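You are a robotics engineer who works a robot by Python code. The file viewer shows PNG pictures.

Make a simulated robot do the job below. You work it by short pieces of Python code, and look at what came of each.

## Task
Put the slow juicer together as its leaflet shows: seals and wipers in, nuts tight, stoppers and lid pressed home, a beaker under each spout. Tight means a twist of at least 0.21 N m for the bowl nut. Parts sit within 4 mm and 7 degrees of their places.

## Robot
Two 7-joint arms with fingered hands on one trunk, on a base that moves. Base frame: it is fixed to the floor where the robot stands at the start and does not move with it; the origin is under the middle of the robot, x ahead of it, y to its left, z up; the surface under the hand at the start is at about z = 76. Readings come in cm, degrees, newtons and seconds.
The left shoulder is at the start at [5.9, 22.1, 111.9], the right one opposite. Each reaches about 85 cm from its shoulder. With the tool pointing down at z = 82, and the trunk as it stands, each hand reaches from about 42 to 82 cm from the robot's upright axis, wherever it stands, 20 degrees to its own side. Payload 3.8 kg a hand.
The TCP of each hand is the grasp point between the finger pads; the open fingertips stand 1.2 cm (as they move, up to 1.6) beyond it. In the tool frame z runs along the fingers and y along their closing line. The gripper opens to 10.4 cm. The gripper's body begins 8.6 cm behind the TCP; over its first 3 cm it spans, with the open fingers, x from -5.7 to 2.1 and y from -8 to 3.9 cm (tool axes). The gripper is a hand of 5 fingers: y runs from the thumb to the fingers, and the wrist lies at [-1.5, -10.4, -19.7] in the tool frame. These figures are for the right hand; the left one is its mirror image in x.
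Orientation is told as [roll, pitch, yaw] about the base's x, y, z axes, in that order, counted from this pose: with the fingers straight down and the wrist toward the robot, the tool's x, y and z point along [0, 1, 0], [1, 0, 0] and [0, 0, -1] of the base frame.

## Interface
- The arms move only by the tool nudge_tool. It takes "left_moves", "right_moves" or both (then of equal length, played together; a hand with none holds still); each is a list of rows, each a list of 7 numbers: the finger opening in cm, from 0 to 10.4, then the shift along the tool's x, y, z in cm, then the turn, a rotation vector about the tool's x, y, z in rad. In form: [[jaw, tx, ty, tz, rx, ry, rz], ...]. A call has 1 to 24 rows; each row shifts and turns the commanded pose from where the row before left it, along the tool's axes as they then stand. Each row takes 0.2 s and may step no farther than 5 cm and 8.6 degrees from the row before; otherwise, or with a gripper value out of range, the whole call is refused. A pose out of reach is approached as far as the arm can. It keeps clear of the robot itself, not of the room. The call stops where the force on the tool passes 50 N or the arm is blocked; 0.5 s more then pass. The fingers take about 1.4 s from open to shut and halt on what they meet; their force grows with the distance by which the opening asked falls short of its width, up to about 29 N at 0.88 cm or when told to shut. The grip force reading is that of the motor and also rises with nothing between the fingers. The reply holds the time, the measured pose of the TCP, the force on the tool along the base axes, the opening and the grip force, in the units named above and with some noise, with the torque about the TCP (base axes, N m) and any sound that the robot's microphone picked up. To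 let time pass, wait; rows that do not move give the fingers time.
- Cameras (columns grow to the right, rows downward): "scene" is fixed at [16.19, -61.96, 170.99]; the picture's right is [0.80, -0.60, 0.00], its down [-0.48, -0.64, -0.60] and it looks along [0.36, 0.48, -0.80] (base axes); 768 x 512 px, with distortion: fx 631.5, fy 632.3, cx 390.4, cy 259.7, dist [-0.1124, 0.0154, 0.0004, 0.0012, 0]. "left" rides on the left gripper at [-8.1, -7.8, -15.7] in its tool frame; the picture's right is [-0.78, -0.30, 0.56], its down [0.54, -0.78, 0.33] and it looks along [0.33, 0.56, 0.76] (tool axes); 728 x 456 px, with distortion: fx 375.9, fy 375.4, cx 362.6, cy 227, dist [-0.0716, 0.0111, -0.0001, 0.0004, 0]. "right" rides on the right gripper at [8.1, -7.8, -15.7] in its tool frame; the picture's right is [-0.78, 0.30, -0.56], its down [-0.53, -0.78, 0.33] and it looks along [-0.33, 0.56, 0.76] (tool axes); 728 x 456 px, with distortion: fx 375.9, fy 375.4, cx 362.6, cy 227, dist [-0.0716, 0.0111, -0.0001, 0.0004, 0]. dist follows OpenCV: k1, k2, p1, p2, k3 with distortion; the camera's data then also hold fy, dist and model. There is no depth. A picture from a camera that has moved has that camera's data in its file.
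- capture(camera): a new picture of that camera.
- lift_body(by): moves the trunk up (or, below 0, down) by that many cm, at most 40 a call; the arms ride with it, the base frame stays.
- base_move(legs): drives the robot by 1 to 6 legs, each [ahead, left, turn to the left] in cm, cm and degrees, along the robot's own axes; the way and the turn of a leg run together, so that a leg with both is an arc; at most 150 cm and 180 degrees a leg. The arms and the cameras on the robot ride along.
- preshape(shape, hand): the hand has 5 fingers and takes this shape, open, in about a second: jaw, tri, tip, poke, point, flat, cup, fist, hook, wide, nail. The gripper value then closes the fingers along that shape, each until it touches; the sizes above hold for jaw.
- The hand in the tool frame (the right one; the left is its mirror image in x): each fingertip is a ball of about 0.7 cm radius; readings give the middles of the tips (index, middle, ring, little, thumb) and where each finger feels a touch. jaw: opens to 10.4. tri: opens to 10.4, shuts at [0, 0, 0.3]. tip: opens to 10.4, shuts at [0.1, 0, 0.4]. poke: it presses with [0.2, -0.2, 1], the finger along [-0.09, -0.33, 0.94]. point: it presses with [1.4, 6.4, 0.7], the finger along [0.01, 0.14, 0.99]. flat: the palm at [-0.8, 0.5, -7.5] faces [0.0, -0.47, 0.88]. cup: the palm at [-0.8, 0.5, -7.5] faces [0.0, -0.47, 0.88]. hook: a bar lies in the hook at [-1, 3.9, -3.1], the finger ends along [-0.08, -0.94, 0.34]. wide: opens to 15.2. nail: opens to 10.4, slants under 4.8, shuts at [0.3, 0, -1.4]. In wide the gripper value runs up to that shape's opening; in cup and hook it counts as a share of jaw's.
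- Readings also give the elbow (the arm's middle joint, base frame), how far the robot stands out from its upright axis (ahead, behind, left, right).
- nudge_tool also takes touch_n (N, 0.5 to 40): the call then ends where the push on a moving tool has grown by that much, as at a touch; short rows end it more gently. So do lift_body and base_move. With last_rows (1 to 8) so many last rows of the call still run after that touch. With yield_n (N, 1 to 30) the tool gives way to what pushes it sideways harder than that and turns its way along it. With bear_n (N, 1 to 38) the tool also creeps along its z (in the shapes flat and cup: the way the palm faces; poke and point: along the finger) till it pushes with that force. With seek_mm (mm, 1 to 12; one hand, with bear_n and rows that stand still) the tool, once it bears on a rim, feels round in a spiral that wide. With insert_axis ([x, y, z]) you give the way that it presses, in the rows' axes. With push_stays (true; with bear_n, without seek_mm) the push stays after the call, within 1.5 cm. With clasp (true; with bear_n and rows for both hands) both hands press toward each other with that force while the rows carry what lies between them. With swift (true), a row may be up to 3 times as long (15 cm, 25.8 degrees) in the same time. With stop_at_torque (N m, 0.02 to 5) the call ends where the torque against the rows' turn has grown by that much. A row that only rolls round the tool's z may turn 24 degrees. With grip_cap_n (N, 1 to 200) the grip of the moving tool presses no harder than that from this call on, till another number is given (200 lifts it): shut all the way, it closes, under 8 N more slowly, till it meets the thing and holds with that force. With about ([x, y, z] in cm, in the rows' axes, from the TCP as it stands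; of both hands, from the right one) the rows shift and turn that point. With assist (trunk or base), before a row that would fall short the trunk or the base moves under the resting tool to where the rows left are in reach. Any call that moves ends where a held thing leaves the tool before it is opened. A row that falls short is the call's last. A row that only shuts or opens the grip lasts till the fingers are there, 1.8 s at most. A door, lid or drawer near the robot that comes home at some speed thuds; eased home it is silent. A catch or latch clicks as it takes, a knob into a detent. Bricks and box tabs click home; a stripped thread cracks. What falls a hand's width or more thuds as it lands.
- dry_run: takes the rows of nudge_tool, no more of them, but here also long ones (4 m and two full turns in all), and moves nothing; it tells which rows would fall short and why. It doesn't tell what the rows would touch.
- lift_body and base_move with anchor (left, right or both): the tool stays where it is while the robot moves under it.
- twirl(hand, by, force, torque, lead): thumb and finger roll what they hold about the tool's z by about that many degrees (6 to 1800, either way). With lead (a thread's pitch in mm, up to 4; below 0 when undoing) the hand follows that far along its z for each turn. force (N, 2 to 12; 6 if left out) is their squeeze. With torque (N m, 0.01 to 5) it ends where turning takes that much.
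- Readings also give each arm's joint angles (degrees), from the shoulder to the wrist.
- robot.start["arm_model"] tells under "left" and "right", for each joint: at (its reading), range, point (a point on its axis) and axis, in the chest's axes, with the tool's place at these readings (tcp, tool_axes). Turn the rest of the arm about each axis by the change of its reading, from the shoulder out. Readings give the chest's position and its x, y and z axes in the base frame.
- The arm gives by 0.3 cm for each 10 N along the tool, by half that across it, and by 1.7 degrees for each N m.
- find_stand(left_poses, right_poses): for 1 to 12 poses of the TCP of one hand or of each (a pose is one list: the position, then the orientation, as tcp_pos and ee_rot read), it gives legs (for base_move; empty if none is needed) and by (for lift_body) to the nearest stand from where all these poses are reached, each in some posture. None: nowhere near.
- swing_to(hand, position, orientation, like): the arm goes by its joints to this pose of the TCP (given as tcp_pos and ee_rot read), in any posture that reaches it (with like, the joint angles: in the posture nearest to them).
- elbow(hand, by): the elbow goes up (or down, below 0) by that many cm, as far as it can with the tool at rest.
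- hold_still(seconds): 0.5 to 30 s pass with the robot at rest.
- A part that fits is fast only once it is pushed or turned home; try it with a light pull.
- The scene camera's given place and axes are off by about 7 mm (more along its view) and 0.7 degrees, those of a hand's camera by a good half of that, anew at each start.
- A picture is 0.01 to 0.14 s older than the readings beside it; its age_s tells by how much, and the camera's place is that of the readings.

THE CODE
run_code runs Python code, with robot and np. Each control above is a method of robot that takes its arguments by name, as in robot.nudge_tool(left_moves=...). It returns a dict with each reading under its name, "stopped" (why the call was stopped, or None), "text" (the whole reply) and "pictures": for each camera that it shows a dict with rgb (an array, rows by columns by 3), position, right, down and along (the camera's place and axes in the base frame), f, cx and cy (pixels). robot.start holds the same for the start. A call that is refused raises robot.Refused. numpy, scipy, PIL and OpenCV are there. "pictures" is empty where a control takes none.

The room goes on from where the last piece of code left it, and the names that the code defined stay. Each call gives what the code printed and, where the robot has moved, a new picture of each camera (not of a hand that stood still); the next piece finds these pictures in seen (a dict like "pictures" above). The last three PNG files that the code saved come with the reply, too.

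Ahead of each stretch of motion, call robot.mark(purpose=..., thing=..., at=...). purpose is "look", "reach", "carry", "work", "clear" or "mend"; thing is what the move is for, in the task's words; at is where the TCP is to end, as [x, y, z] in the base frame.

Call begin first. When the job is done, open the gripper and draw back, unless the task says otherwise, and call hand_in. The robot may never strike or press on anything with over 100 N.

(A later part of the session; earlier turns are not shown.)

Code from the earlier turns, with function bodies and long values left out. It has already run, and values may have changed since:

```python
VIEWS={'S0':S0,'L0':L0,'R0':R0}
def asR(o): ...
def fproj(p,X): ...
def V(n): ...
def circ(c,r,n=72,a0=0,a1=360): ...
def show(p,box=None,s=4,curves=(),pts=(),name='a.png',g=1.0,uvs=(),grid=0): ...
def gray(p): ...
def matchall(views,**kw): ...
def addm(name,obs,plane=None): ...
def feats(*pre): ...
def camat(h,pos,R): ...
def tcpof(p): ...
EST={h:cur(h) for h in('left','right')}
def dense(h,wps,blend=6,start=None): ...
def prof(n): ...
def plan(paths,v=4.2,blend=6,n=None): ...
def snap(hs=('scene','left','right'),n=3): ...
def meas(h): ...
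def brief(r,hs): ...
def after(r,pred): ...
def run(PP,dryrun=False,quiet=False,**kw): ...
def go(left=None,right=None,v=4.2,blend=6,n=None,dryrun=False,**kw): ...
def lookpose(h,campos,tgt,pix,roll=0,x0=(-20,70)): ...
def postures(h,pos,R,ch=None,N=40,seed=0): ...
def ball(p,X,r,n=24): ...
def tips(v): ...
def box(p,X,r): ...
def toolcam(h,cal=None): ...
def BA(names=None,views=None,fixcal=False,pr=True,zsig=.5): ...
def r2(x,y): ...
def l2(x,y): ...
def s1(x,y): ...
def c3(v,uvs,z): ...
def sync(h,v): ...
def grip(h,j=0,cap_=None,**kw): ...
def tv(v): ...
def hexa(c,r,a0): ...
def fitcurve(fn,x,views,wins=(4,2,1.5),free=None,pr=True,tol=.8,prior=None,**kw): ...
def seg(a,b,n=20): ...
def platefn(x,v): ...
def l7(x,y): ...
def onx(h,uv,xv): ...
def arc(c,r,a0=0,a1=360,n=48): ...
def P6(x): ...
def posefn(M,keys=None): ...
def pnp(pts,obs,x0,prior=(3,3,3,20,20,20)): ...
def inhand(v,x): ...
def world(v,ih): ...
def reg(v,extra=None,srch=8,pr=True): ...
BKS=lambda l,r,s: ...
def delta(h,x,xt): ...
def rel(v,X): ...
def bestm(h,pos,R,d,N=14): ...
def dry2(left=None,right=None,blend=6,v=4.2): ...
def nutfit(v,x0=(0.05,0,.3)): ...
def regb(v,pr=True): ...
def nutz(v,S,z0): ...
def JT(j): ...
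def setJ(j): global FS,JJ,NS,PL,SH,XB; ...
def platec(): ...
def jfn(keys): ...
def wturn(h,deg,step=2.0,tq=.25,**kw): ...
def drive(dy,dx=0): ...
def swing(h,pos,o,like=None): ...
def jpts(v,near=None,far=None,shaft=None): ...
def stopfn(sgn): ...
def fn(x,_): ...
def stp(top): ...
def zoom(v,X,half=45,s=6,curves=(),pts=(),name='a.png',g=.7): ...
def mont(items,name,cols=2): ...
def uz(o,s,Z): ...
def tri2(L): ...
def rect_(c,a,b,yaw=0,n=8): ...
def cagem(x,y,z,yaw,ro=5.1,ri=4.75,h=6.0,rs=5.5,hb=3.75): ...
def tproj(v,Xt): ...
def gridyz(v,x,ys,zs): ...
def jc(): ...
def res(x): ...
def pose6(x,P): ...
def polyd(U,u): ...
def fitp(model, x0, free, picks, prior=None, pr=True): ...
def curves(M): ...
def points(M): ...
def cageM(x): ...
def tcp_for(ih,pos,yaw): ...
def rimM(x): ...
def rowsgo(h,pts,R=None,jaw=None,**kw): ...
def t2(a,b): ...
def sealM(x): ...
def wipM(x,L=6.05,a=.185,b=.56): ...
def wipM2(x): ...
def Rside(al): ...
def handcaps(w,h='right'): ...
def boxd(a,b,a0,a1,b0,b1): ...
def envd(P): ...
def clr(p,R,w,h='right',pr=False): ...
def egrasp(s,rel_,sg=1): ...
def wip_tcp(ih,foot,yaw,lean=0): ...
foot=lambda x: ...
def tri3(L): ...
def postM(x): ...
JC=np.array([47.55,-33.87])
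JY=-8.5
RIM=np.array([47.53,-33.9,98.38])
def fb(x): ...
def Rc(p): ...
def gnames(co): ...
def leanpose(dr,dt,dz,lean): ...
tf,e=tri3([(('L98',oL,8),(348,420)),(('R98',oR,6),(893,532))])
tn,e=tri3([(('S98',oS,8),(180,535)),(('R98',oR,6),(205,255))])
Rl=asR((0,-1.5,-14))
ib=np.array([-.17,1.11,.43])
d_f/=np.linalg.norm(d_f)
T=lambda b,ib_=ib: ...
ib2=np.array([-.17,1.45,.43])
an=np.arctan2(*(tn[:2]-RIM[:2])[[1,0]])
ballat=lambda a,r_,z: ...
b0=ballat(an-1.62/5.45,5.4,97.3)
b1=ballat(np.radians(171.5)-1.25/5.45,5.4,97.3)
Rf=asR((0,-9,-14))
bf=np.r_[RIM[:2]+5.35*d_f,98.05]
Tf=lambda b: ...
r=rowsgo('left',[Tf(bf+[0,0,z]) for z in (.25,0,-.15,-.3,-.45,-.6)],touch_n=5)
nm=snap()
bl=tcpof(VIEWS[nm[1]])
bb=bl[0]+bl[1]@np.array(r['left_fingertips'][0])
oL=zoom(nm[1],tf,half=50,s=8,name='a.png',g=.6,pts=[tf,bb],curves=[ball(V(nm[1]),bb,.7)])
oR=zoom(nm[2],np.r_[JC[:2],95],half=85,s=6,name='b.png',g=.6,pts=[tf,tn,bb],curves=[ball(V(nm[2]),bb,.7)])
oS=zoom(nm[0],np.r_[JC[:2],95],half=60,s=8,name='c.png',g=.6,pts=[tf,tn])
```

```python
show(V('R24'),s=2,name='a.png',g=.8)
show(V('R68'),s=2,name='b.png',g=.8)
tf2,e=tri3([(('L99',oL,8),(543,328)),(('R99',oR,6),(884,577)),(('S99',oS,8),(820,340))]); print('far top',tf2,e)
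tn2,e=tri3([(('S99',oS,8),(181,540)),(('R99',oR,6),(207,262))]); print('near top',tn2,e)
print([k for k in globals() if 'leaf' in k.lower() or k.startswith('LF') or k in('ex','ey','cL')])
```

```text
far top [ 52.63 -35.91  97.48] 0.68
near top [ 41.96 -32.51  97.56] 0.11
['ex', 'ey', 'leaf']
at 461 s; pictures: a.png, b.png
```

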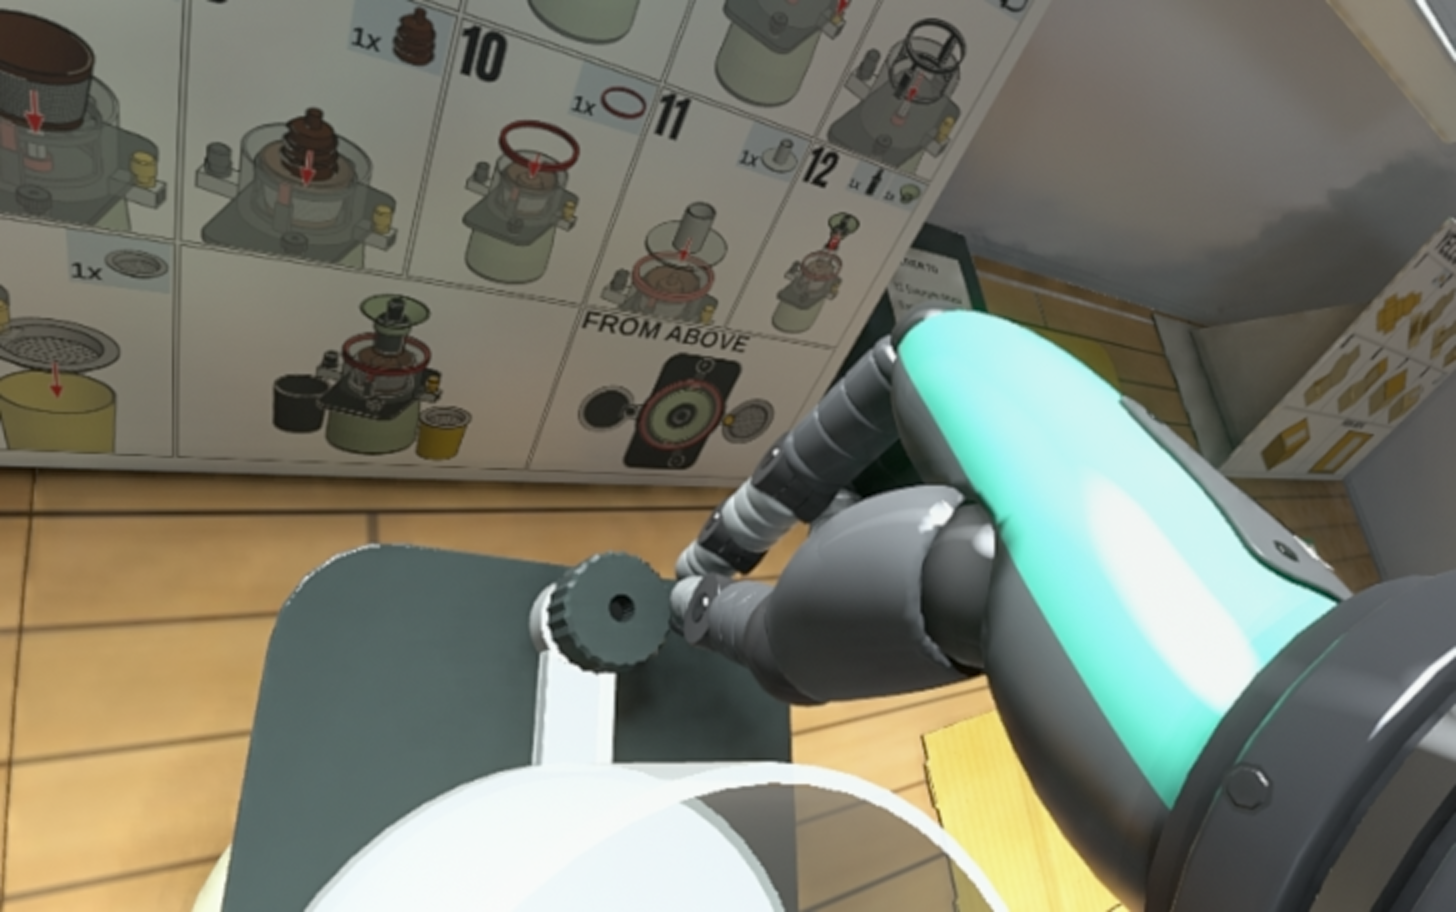

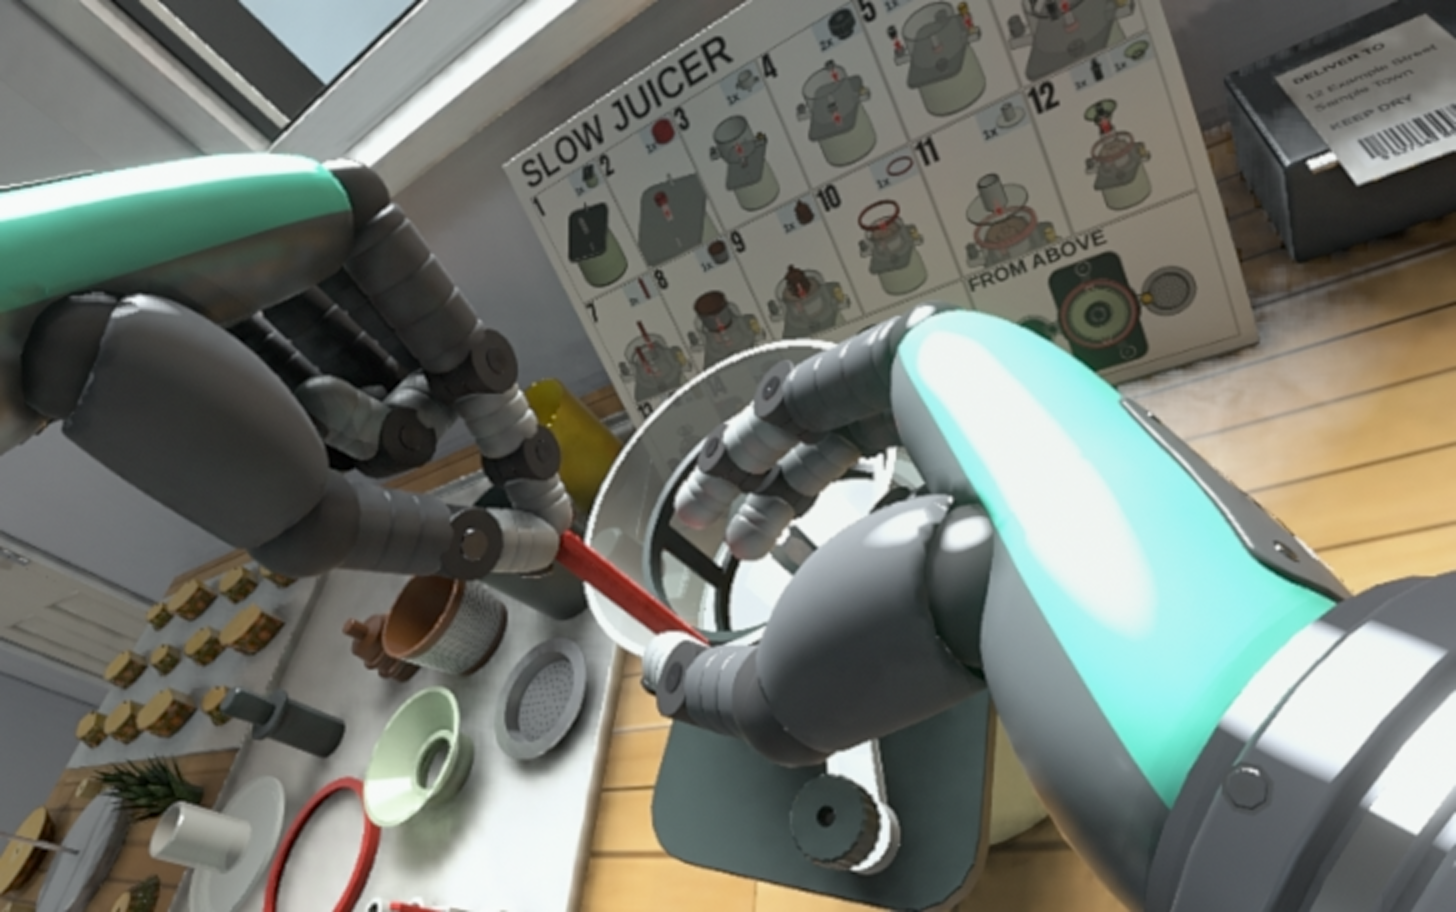

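```python
robot.mark(purpose='mend',thing='wiper cage',at=[47.5,-33.9,97.8])
p0,R0=EST['left']
wp=[(p0+[-.1,.1,2.0],R0,1.0),(np.r_[RIM[:2],100.3],-39,9.1)]
dry2(left=wp,blend=1.5)
r=go(left=wp,blend=1.5)
r=grip('left',9.1)
ft=np.array(r['left_fingertips']); print(ft[[0,4]],np.linalg.norm(ft[0]-ft[4]))
```

```text
6 ['every row is in reach']
left tcp [47.6, -33.91, 100.43] [0.2, 0.0, -39.2] F [-0.2, -0.2, 0.1] T [0.0, 0.01, -0.01] open 7.34 grip 0.0 q [105.3, -9.6, -85.9, 73.0, 68.6, -68.6, 47.9] est [ 47.57 -33.9  100.33] [  0.08  -0.   -39.05]
  > left joints allow a turn about the tool's z of: [70.0, -40.0]
  > stops so far: 1
left tcp [47.63, -33.9, 100.45] [0.2, 0.0, -39.2] F [0.3, 0.4, -0.6] T [0.0, -0.01, 0.01] open 9.43 grip 0.2 q [105.3, -9.6, -85.9, 73.0, 68.6, -68.6, 47.9] est [ 47.61 -33.9  100.36] [  0.13  -0.01 -39.07]
  > left_mean force: [0.46, 0.13, 0.09]
  > right_mean force: [-0.33, 0.03, 0.37]
  > left joints allow a turn about the tool's z of: [70.0, -40.0]
  > stops so far: 1
[[-0.05, 5.3, 0.42], [0.94, -0.41, -4.64], [2.56, -0.74, -5.64], [3.57, -0.86, -6.18], [0.02, -5.32, 0.31]]
[[-0.05  5.3   0.42]
 [ 0.02 -5.32  0.31]] 10.620800346489903
at 464 s; pictures: scene, left
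```

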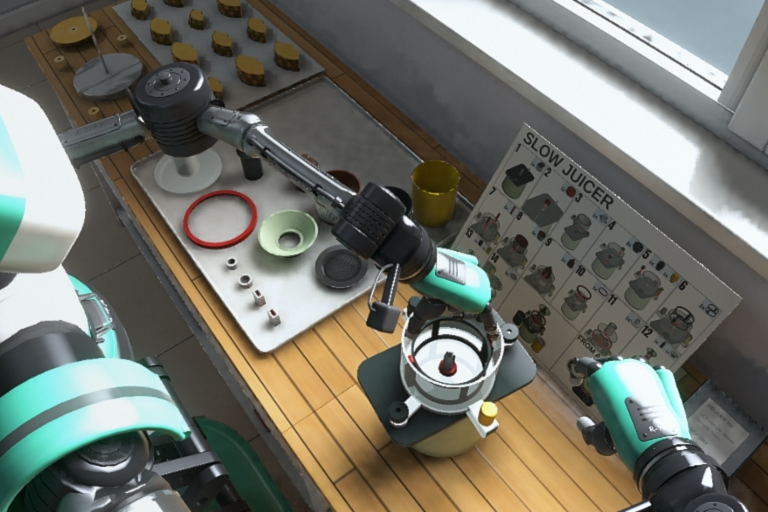

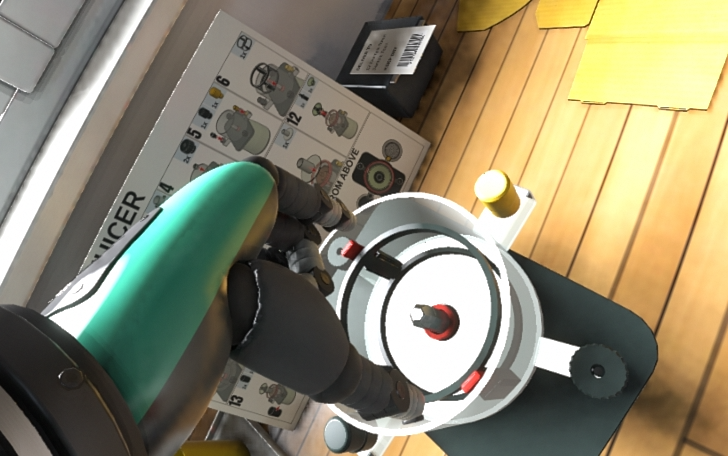

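```python
nm=snap()
for v in nm[1:]: reg(v)
p_,R_=tcpof(VIEWS[nm[1]]); print(p_,EST['left'][0])
B=[p_+R_@ft[0],p_+R_@ft[4]]
cv=lambda v:[circ(RIM,6.6),circ(RIM,6.27)]+[ball(V(v),b,.7) for b in B]
oL=zoom(nm[1],np.r_[JC[:2],96.5],half=135,s=4,name='a.png',g=.7,pts=[tf2,tn2,[47.55,-33.83,94.47]],curves=cv(nm[1]))
oR=zoom(nm[2],np.r_[JC[:2],96.5],half=85,s=6,name='b.png',g=.7,pts=[tf2,tn2,[47.55,-33.83,94.47]],curves=cv(nm[2]))
print(oL,oR)
for y in (-39,-21): print(clr(np.r_[RIM[:2],97.8],asR(y),9.2,'left'))
```

```text
views ['S100', 'L100', 'R100']
L100 n 12 med 0.06 [ 0.14  0.03 -0.02  0.    0.12 -0.07]
R100 n 33 med 0.15 [-0.04 -0.09  0.04  0.01 -0.01  0.04]
[ 47.57 -33.95 100.29] [ 47.61 -33.9  100.36]
(267, 173) (109, 128)
{'ring': (0.09, 0), 'bowl': (0.05, 3), 'shaft': (4.7, 0), 'floor': (5.98, 0), 'post': (1.55, 0)}
{'ring': (0.09, 0), 'bowl': (0.05, 3), 'shaft': (4.7, 0), 'floor': (5.98, 0), 'post': (0.27, 0)}
at 464 s; pictures: a.png, b.png
```

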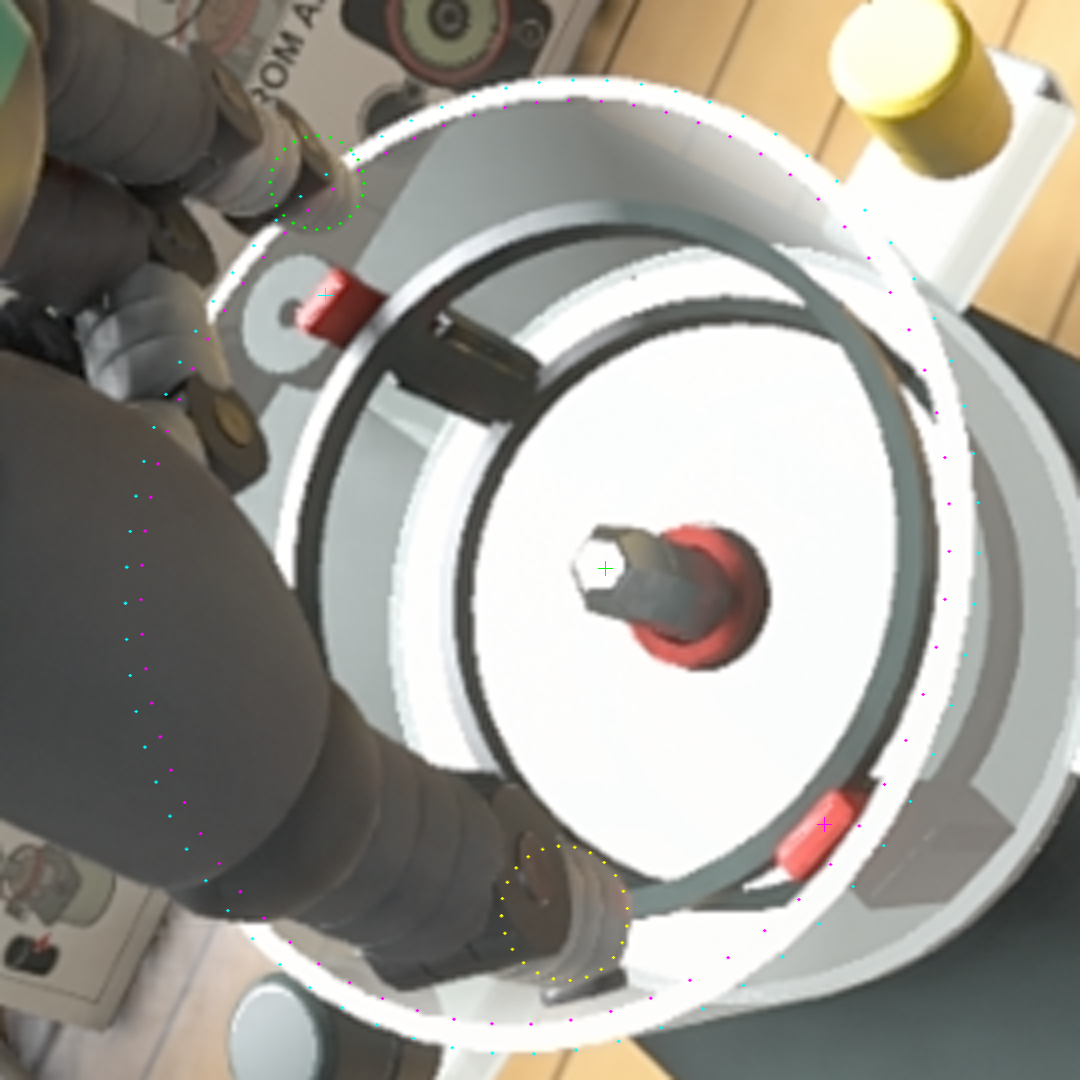

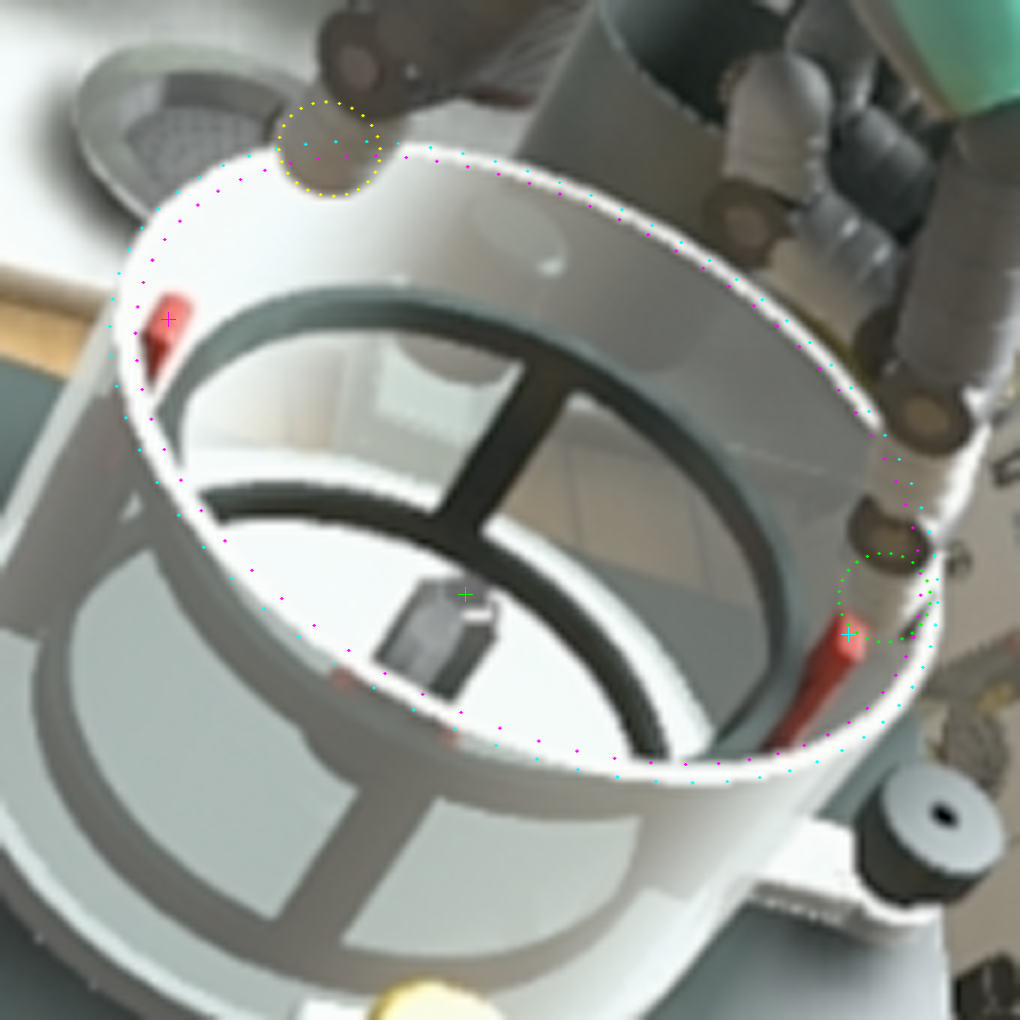

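```python
c_=np.r_[RIM[:2]+[.02,.04]]
r=rowsgo('left',[(np.r_[c_,z],-39,8.78) for z in (100.1,99.5,98.8,98.2,97.85)],touch_n=3)
if not r['stopped']:
    r=rowsgo('left',[(np.r_[c_,97.85],y,8.78) for y in (-37,-34,-31,-28,-25,-22.5,-20.8,-19.8)],touch_n=3)
nm=snap()
for v in nm[1:]: reg(v)
tg=[ballat(np.radians(JY),5.62,97.35),ballat(np.radians(JY+180),5.62,97.35)]
cv=lambda v:[circ(RIM,6.6),circ(np.r_[RIM[:2],96.4],5.17),circ(np.r_[RIM[:2],90.76],4.83)]
oL=zoom(nm[1],np.r_[JC[:2],96.5],half=135,s=4,name='a.png',g=.7,pts=tg,curves=cv(nm[1]))
oR=zoom(nm[2],np.r_[JC[:2],96.5],half=85,s=6,name='b.png',g=.7,pts=tg,curves=cv(nm[2]))
print(oL,oR)
```

```text
left tcp [47.58, -33.72, 97.81] [0.2, 0.0, -39.2] F [-0.7, 0.3, 0.6] T [-0.03, 0.01, -0.01] open 9.01 grip 4.5 q [102.9, -9.1, -87.7, 74.1, 66.2, -66.9, 49.3] est [ 47.57 -33.82  97.8 ] [  0.07  -0.01 -39.03]
  > left joints allow a turn about the tool's z of: [70.0, -40.0]
  > stops so far: 1
left tcp [47.43, -33.9, 97.85] [-0.2, 0.1, -19.9] F [-0.2, -0.1, 0.1] T [-0.03, 0.02, -0.02] open 8.85 grip 0.0 q [105.2, -14.2, -89.7, 71.3, 62.2, -76.1, 69.8] est [ 47.53 -33.84  97.85] [ -0.08   0.03 -19.82]
  > left joints allow a turn about the tool's z of: [90.0, -20.0]
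  > stops so far: 1
views ['S101', 'L101', 'R101']
L101 n 29 med 0.08 [ 0.13 -0.06 -0.03  0.04  0.09  0.06]
R101 n 33 med 0.15 [-0.04 -0.09  0.04  0.02 -0.01  0.04]
(245, 164) (109, 128)
at 467 s; pictures: scene, left, a.png, b.png
```

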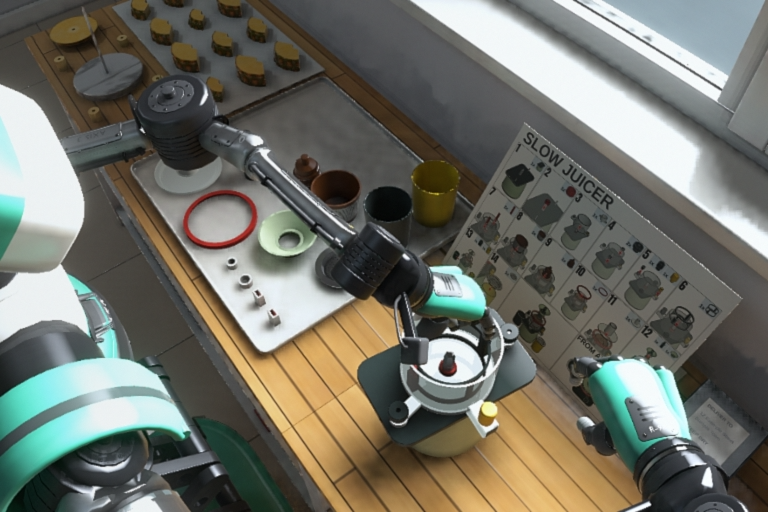

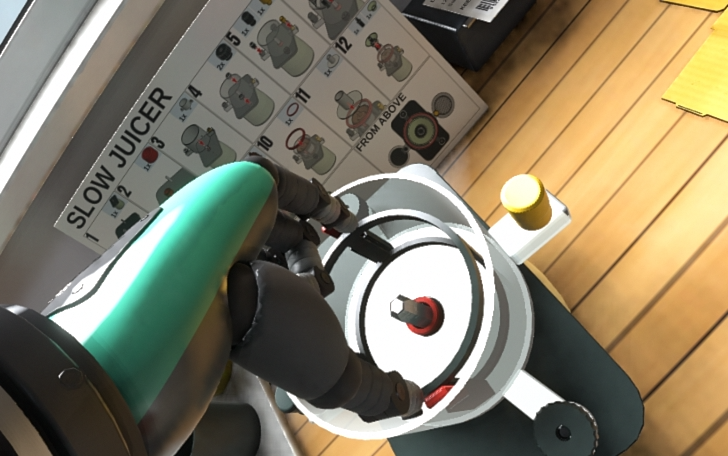

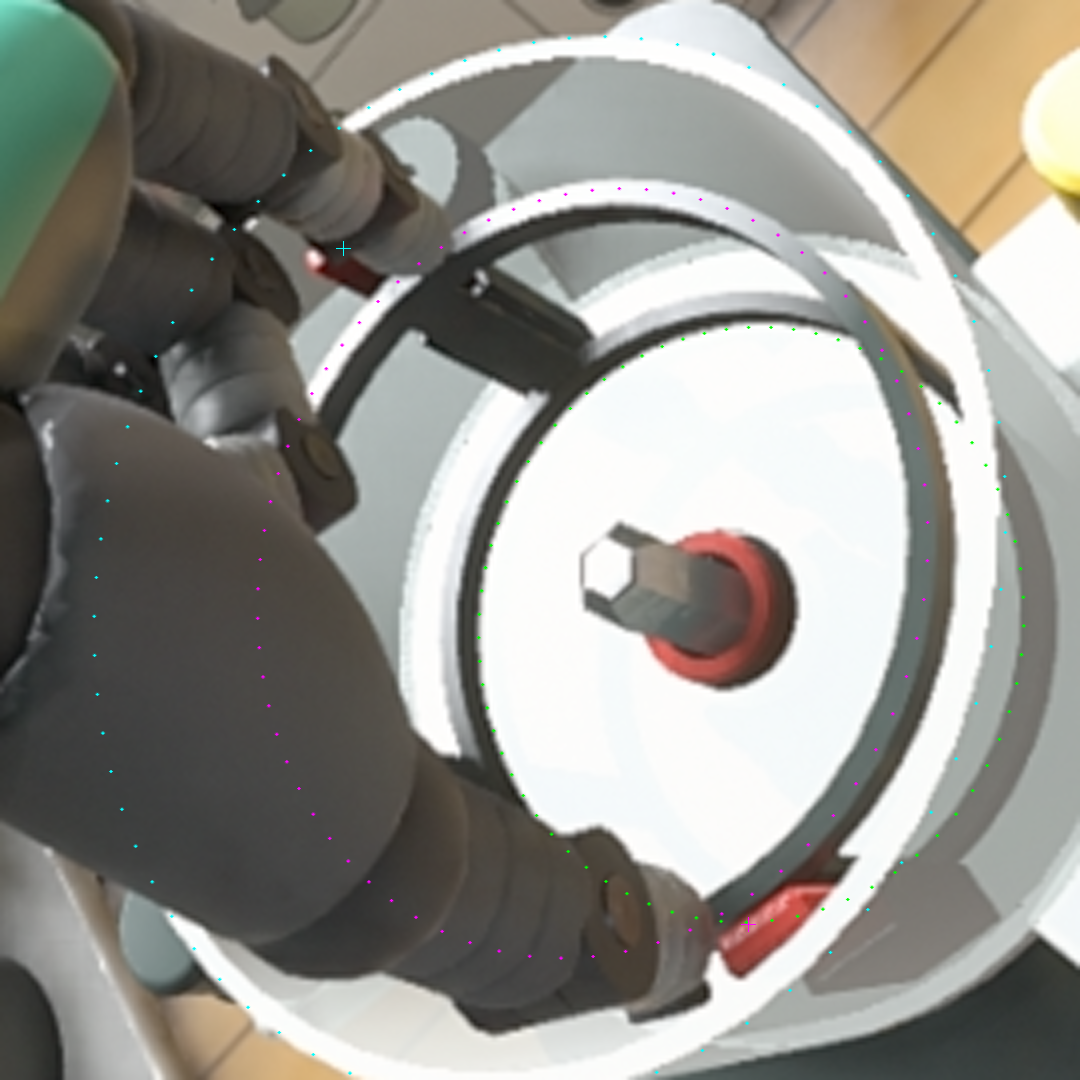

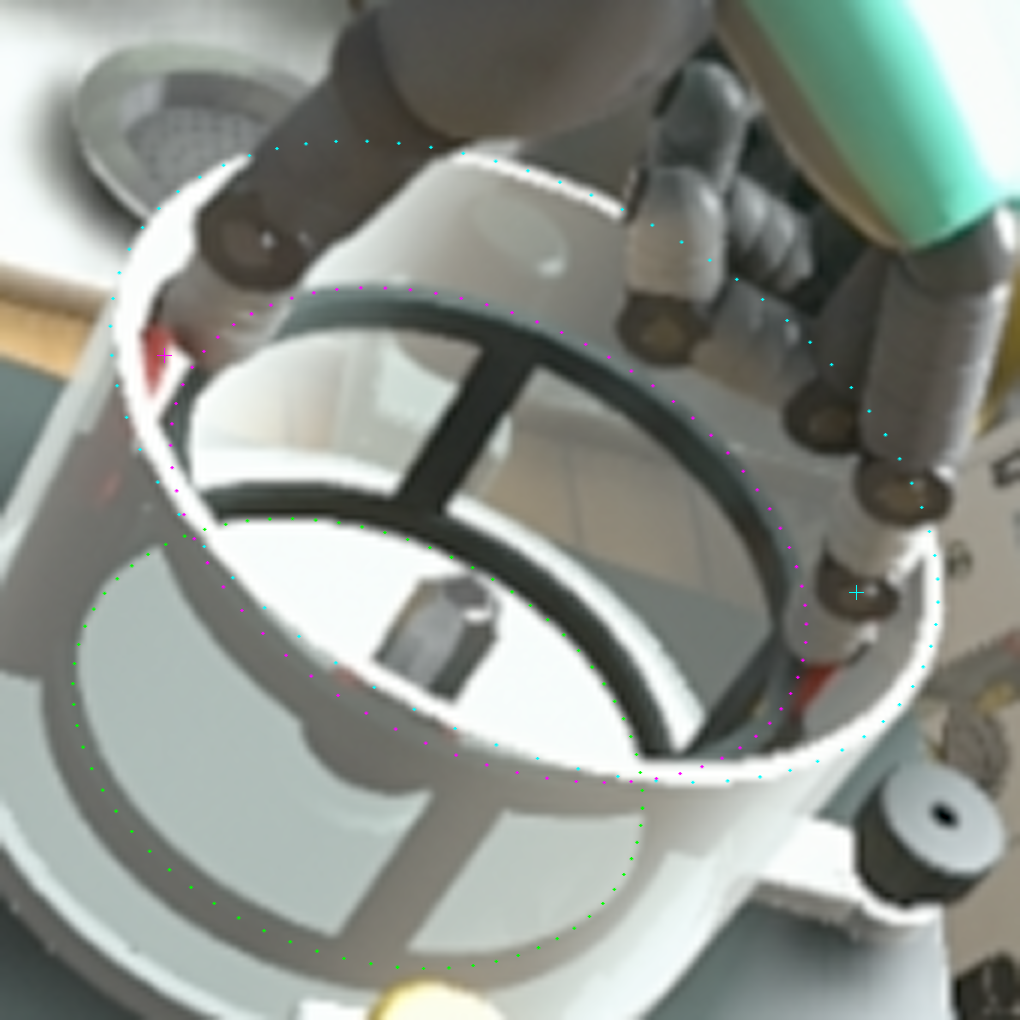

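```python
ST=np.array([58.2,10.03,83.2])
cands=[]
for v,p in VIEWS.items():
    try:
        q=V(v); u=fproj(q,ST[None]-[0,0,3])[0]; d=np.linalg.norm(np.array(q['position'])-ST)
        h_,w_=q['rgb'].shape[:2]
        if 30<u[0]<w_-30 and 30<u[1]<h_-30 and (ST-np.array(q['position']))@np.array(q['along'])>0 and v[0]!='S': cands.append((round(d,1),v,u.round(0)))
    except Exception as e: pass
for c in sorted(cands,key=lambda c:c[0])[:24]: print(c)
```

```text
(np.float64(33.5), 'L3', array([273.,  37.]))
(np.float64(35.8), 'L2', array([320.,  84.]))
(np.float64(36.2), 'L48', array([147., 248.]))
(np.float64(36.2), 'L49', array([147., 247.]))
(np.float64(37.5), 'L45', array([186., 261.]))
(np.float64(37.5), 'L47', array([187., 261.]))
(np.float64(37.9), 'L82', array([236., 135.]))
(np.float64(38.0), 'R43', array([182., 263.]))
(np.float64(38.9), 'L0', array([528., 270.]))
(np.float64(39.3), 'L83', array([263., 153.]))
(np.float64(39.4), 'L81', array([251., 149.]))
(np.float64(40.3), 'L1', array([456., 308.]))
(np.float64(40.8), 'L65', array([207., 168.]))
(np.float64(41.4), 'L64', array([221., 180.]))
(np.float64(41.6), 'R31', array([240., 259.]))
(np.float64(44.3), 'L26', array([637., 161.]))
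(np.float64(44.4), 'L19', array([637., 161.]))
(np.float64(58.1), 'R30', array([237.,  48.]))
(np.float64(60.4), 'R73', array([431.,  48.]))
(np.float64(60.4), 'R74', array([431.,  48.]))
(np.float64(61.1), 'R72', array([433.,  60.]))
(np.float64(61.2), 'R75', array([426.,  57.]))
(np.float64(61.6), 'R79', array([527.,  82.]))
(np.float64(61.7), 'R28', array([457.,  94.]))
at 467 s; pictures: none, as the robot has not moved
```

```python
cvs=[circ(ST,4.75),circ(ST,4.4),circ([58.2,10.03,76.45],4.5),circ([58.2,10.03,76.7],1.34)]
o1=zoom('L48',ST+[0,4,-3],half=110,s=4.5,name='a.png',g=.6)
o2=zoom('R43',ST+[0,4,-3],half=100,s=5,name='b.png',g=.6)
o3=zoom('L82',ST+[0,4,-3],half=100,s=5,name='c.png',g=.6)
print(o1,o2,o3)
```

```text
(17, 180) (39, 151) (110, 59)
at 467 s; pictures: a.png, b.png, c.png
```

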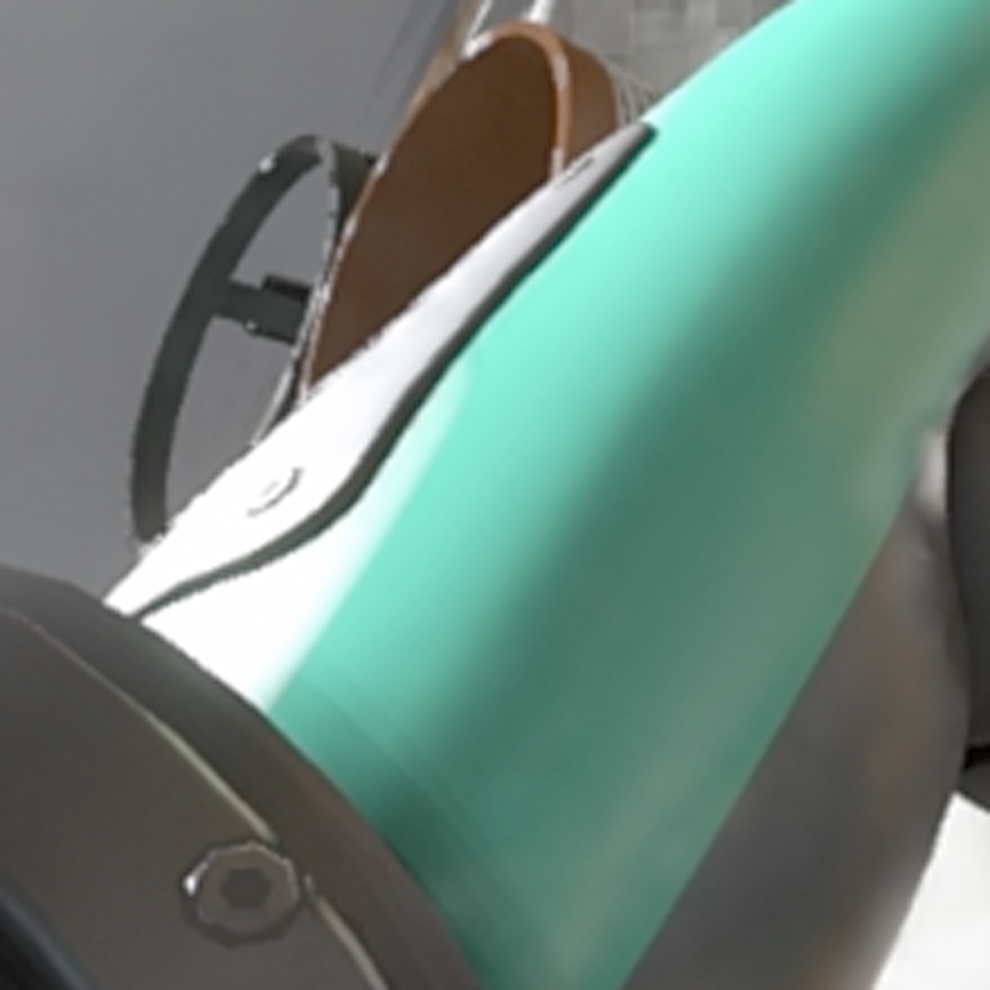

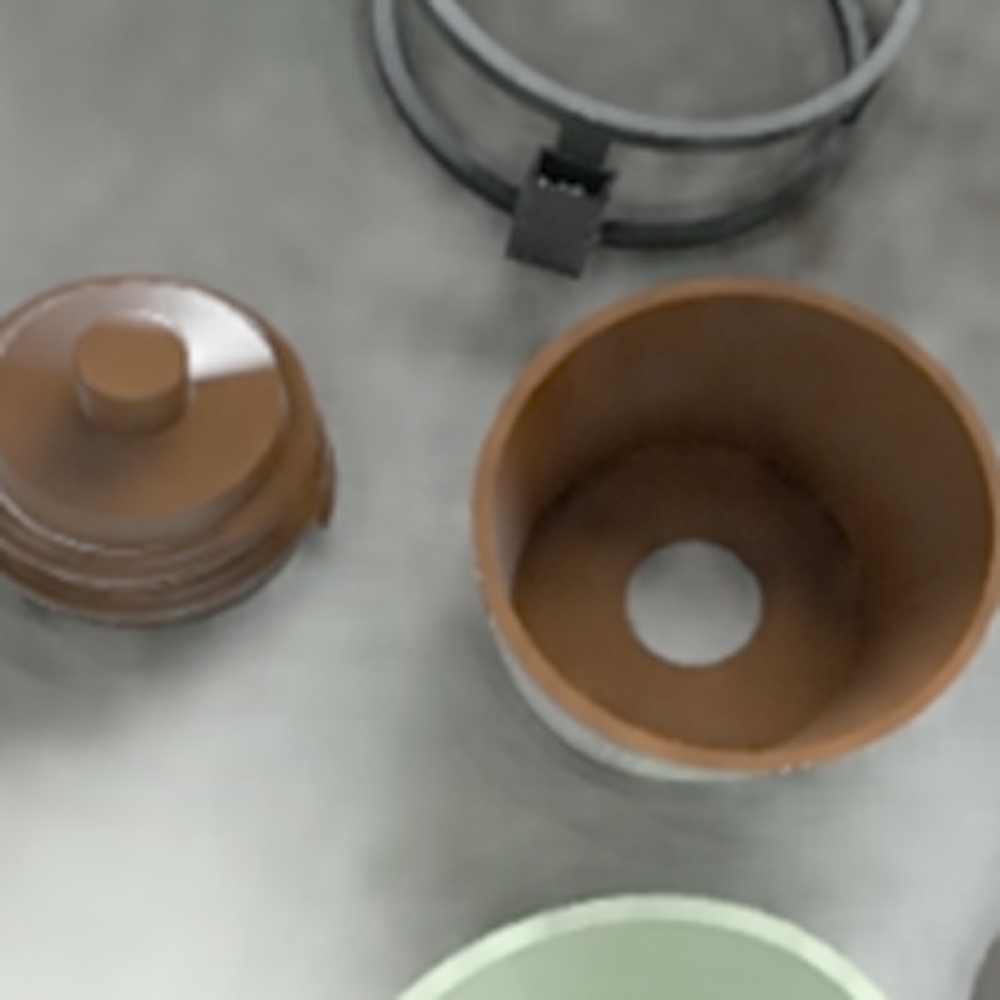

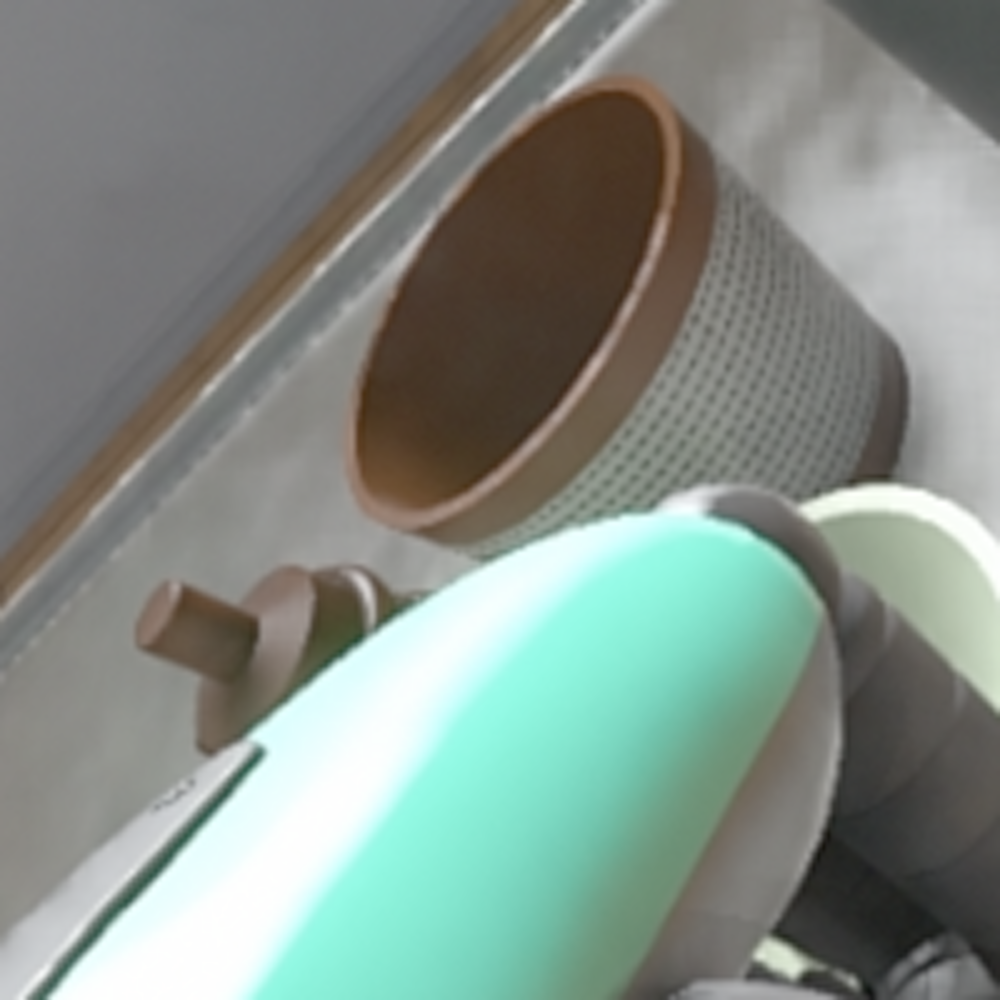

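```python
def strM(x):
    ro,ri,h,rbi,rbo,rh,tb=x[6:13]; z=lambda k:np.array([0,0,k])
    M=dict(to=circ(z(0),ro,n=145),ti=circ(z(0),ri,n=145),bi=circ(z(-h+tb),rbi,n=145),bo=circ(z(-h),rbo,n=145),hole=circ(z(-h+tb),rh,n=145),holeb=circ(z(-h),rh,n=145))
    return {k:pose6(x,m) for k,m in M.items()}
pk=[('R43',o2,5,dict(to=[(474,520),(510,405),(600,318),(740,277),(860,300),(950,375),(975,650),(880,740),(760,771),(640,750),(530,665)],
        ti=[(497,520),(540,400),(620,330),(740,295),(860,320),(950,400),(990,520),(950,650),(860,725),(750,750),(640,730),(540,650)],
        bi=[(520,570),(560,495),(690,440),(800,475),(862,590)],hole=[(695,667),(763,605)],holeb=[(625,603),(695,540)])),
    ('L82',o3,5,dict(to=[(345,440),(375,320),(450,200),(540,110),(620,76)],ti=[(358,440),(400,505),(480,480),(570,385),(645,245),(665,150),(630,93)],bo=[(908,390),(898,450)]))]
xs=fitp(strM,[58.2,10.03,83.2,0,0,0,4.75,4.42,6.8,3.6,3.9,1.34,.3],[0,1,2,6,7,8,9,10,11],pk,prior={8:(6.8,.2)})
Ms=strM(xs)
zoom('R43',ST+[0,0,-3],half=70,s=6,name='b.png',g=.6,curves=curves(Ms))
zoom('L82',ST+[0,0,-3],half=70,s=6,name='c.png',g=.6,curves=curves(Ms))
Rg=asR(-15)
p0,R0=EST['left']
wpS=[(p0+[0,0,1.0],-22,8.0),(p0+[0,1,4.5],-22,6.5),(np.array([55,-8,102]),-17,3.8),(np.array([xs[0]+.5,xs[1]-.1,92]),-15,3.8),(np.array([xs[0]+.5,xs[1]-.1,85.5]),-15,3.8)]
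dry2(left=wpS+[(np.array([xs[0]+.5,xs[1],81]),-15,3.8)],blend=4)
```

```text
fit [58.24  9.9  83.32  0.    0.    0.    4.7   4.35  6.55  3.5   3.94  1.39  0.3 ] rms 0.68 max 1.97
17 ['every row is in reach']
at 467 s; pictures: scene, b.png, c.png
```

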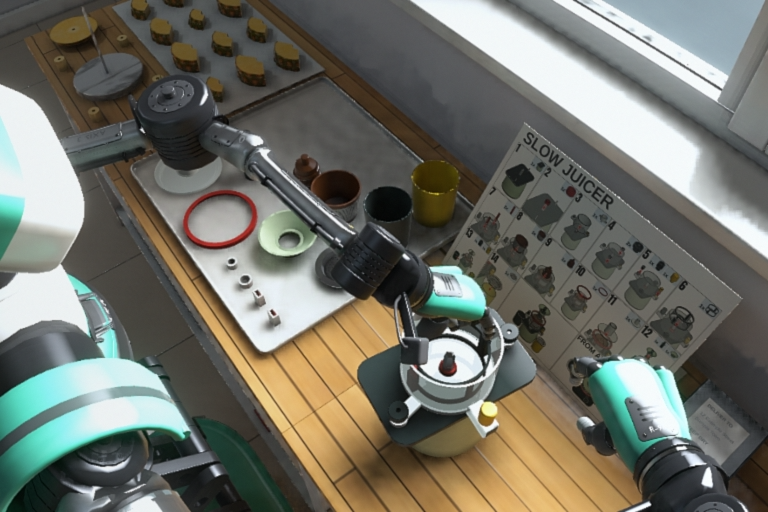

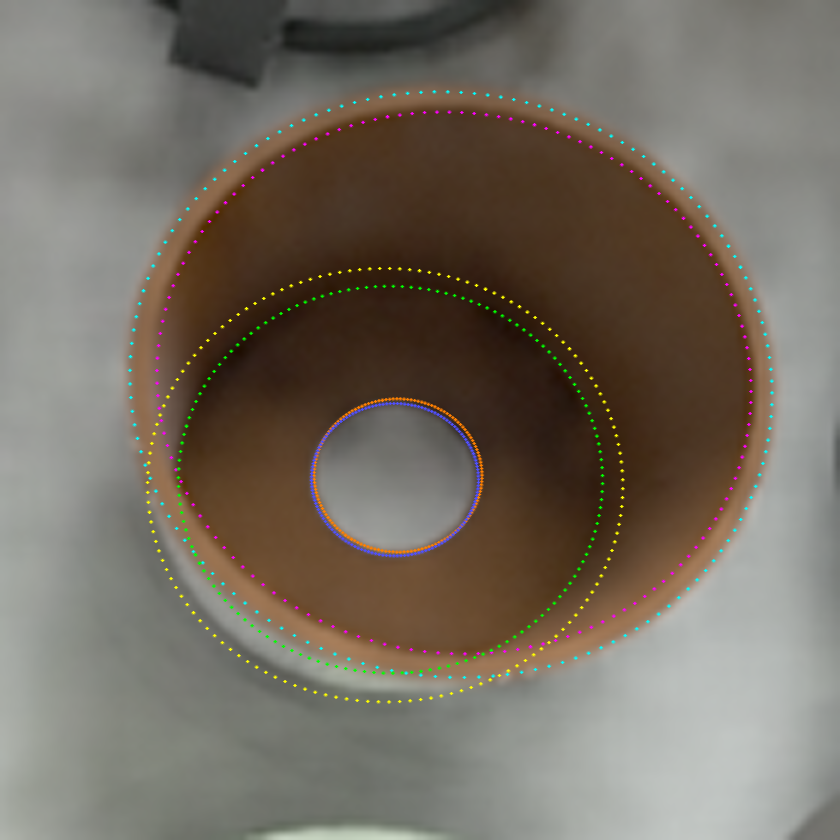

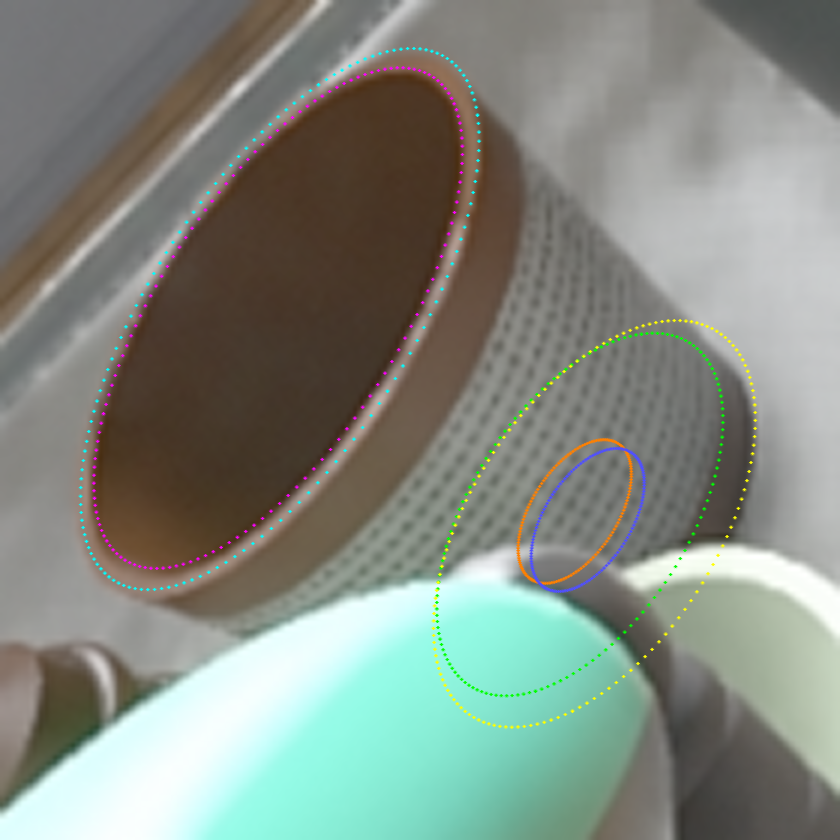

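```python
STc=np.array([58.24,9.93,83.3]); Rg=asR(-15)
Tg=STc+Rg@np.array([0,.45,0])+[0,0,-2.0]; print(Tg)
p0,R0=EST['left']
robot.mark(purpose='clear',thing='wiper cage',at=(p0+[0,0,3]).round(1).tolist())
r=rowsgo('left',[(p0+[0,0,.3],-22,8.4),(p0+[0,0,1.3],-23,8.0),(p0+[0,.2,3.0],-23,7.2)])
robot.mark(purpose='reach',thing='strainer',at=Tg.round(1).tolist())
r=go(left=[(p0+[.5,3,5.5],-22,6),(np.array([55.5,-6,101]),-17,3.0),(Tg+[0,0,10],-15,3.0),(Tg+[0,0,3.5],-15,3.0)],blend=4)
nm=snap(('left',)); reg(nm[0])
o=zoom(nm[0],STc+[0,0,-2],half=150,s=3.4,name='a.png',g=.6,curves=curves(Ms)); print(o)
```

```text
[58.67  9.81 81.3 ]
left tcp [47.58, -33.55, 100.78] [0.1, 0.1, -23.0] F [-0.1, -0.3, 0.5] T [-0.02, 0.01, -0.01] open 7.31 grip 0.1 q [107.1, -13.2, -86.7, 71.4, 64.2, -76.9, 64.8] est [ 47.55 -33.62 100.81] [  0.03   0.01 -22.99]
  > left joints allow a turn about the tool's z of: [90.0, -20.0]
  > stops so far: 1
left tcp [58.6, 9.74, 84.77] [-0.2, 0.3, -15.3] F [-0.8, 0.0, 0.1] T [0.01, -0.01, 0.01] open 2.82 grip 0.0 q [89.1, 53.8, -92.5, 99.6, 59.0, -50.7, 41.4] est [58.66  9.82 84.76] [ -0.06   0.09 -15.07]
  > left joints allow a turn about the tool's z of: [110.0, -150.0]
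  > stops so far: 1
views ['L102']
L102 no matches
(252, 161)
at 472 s; pictures: scene, left, a.png
```

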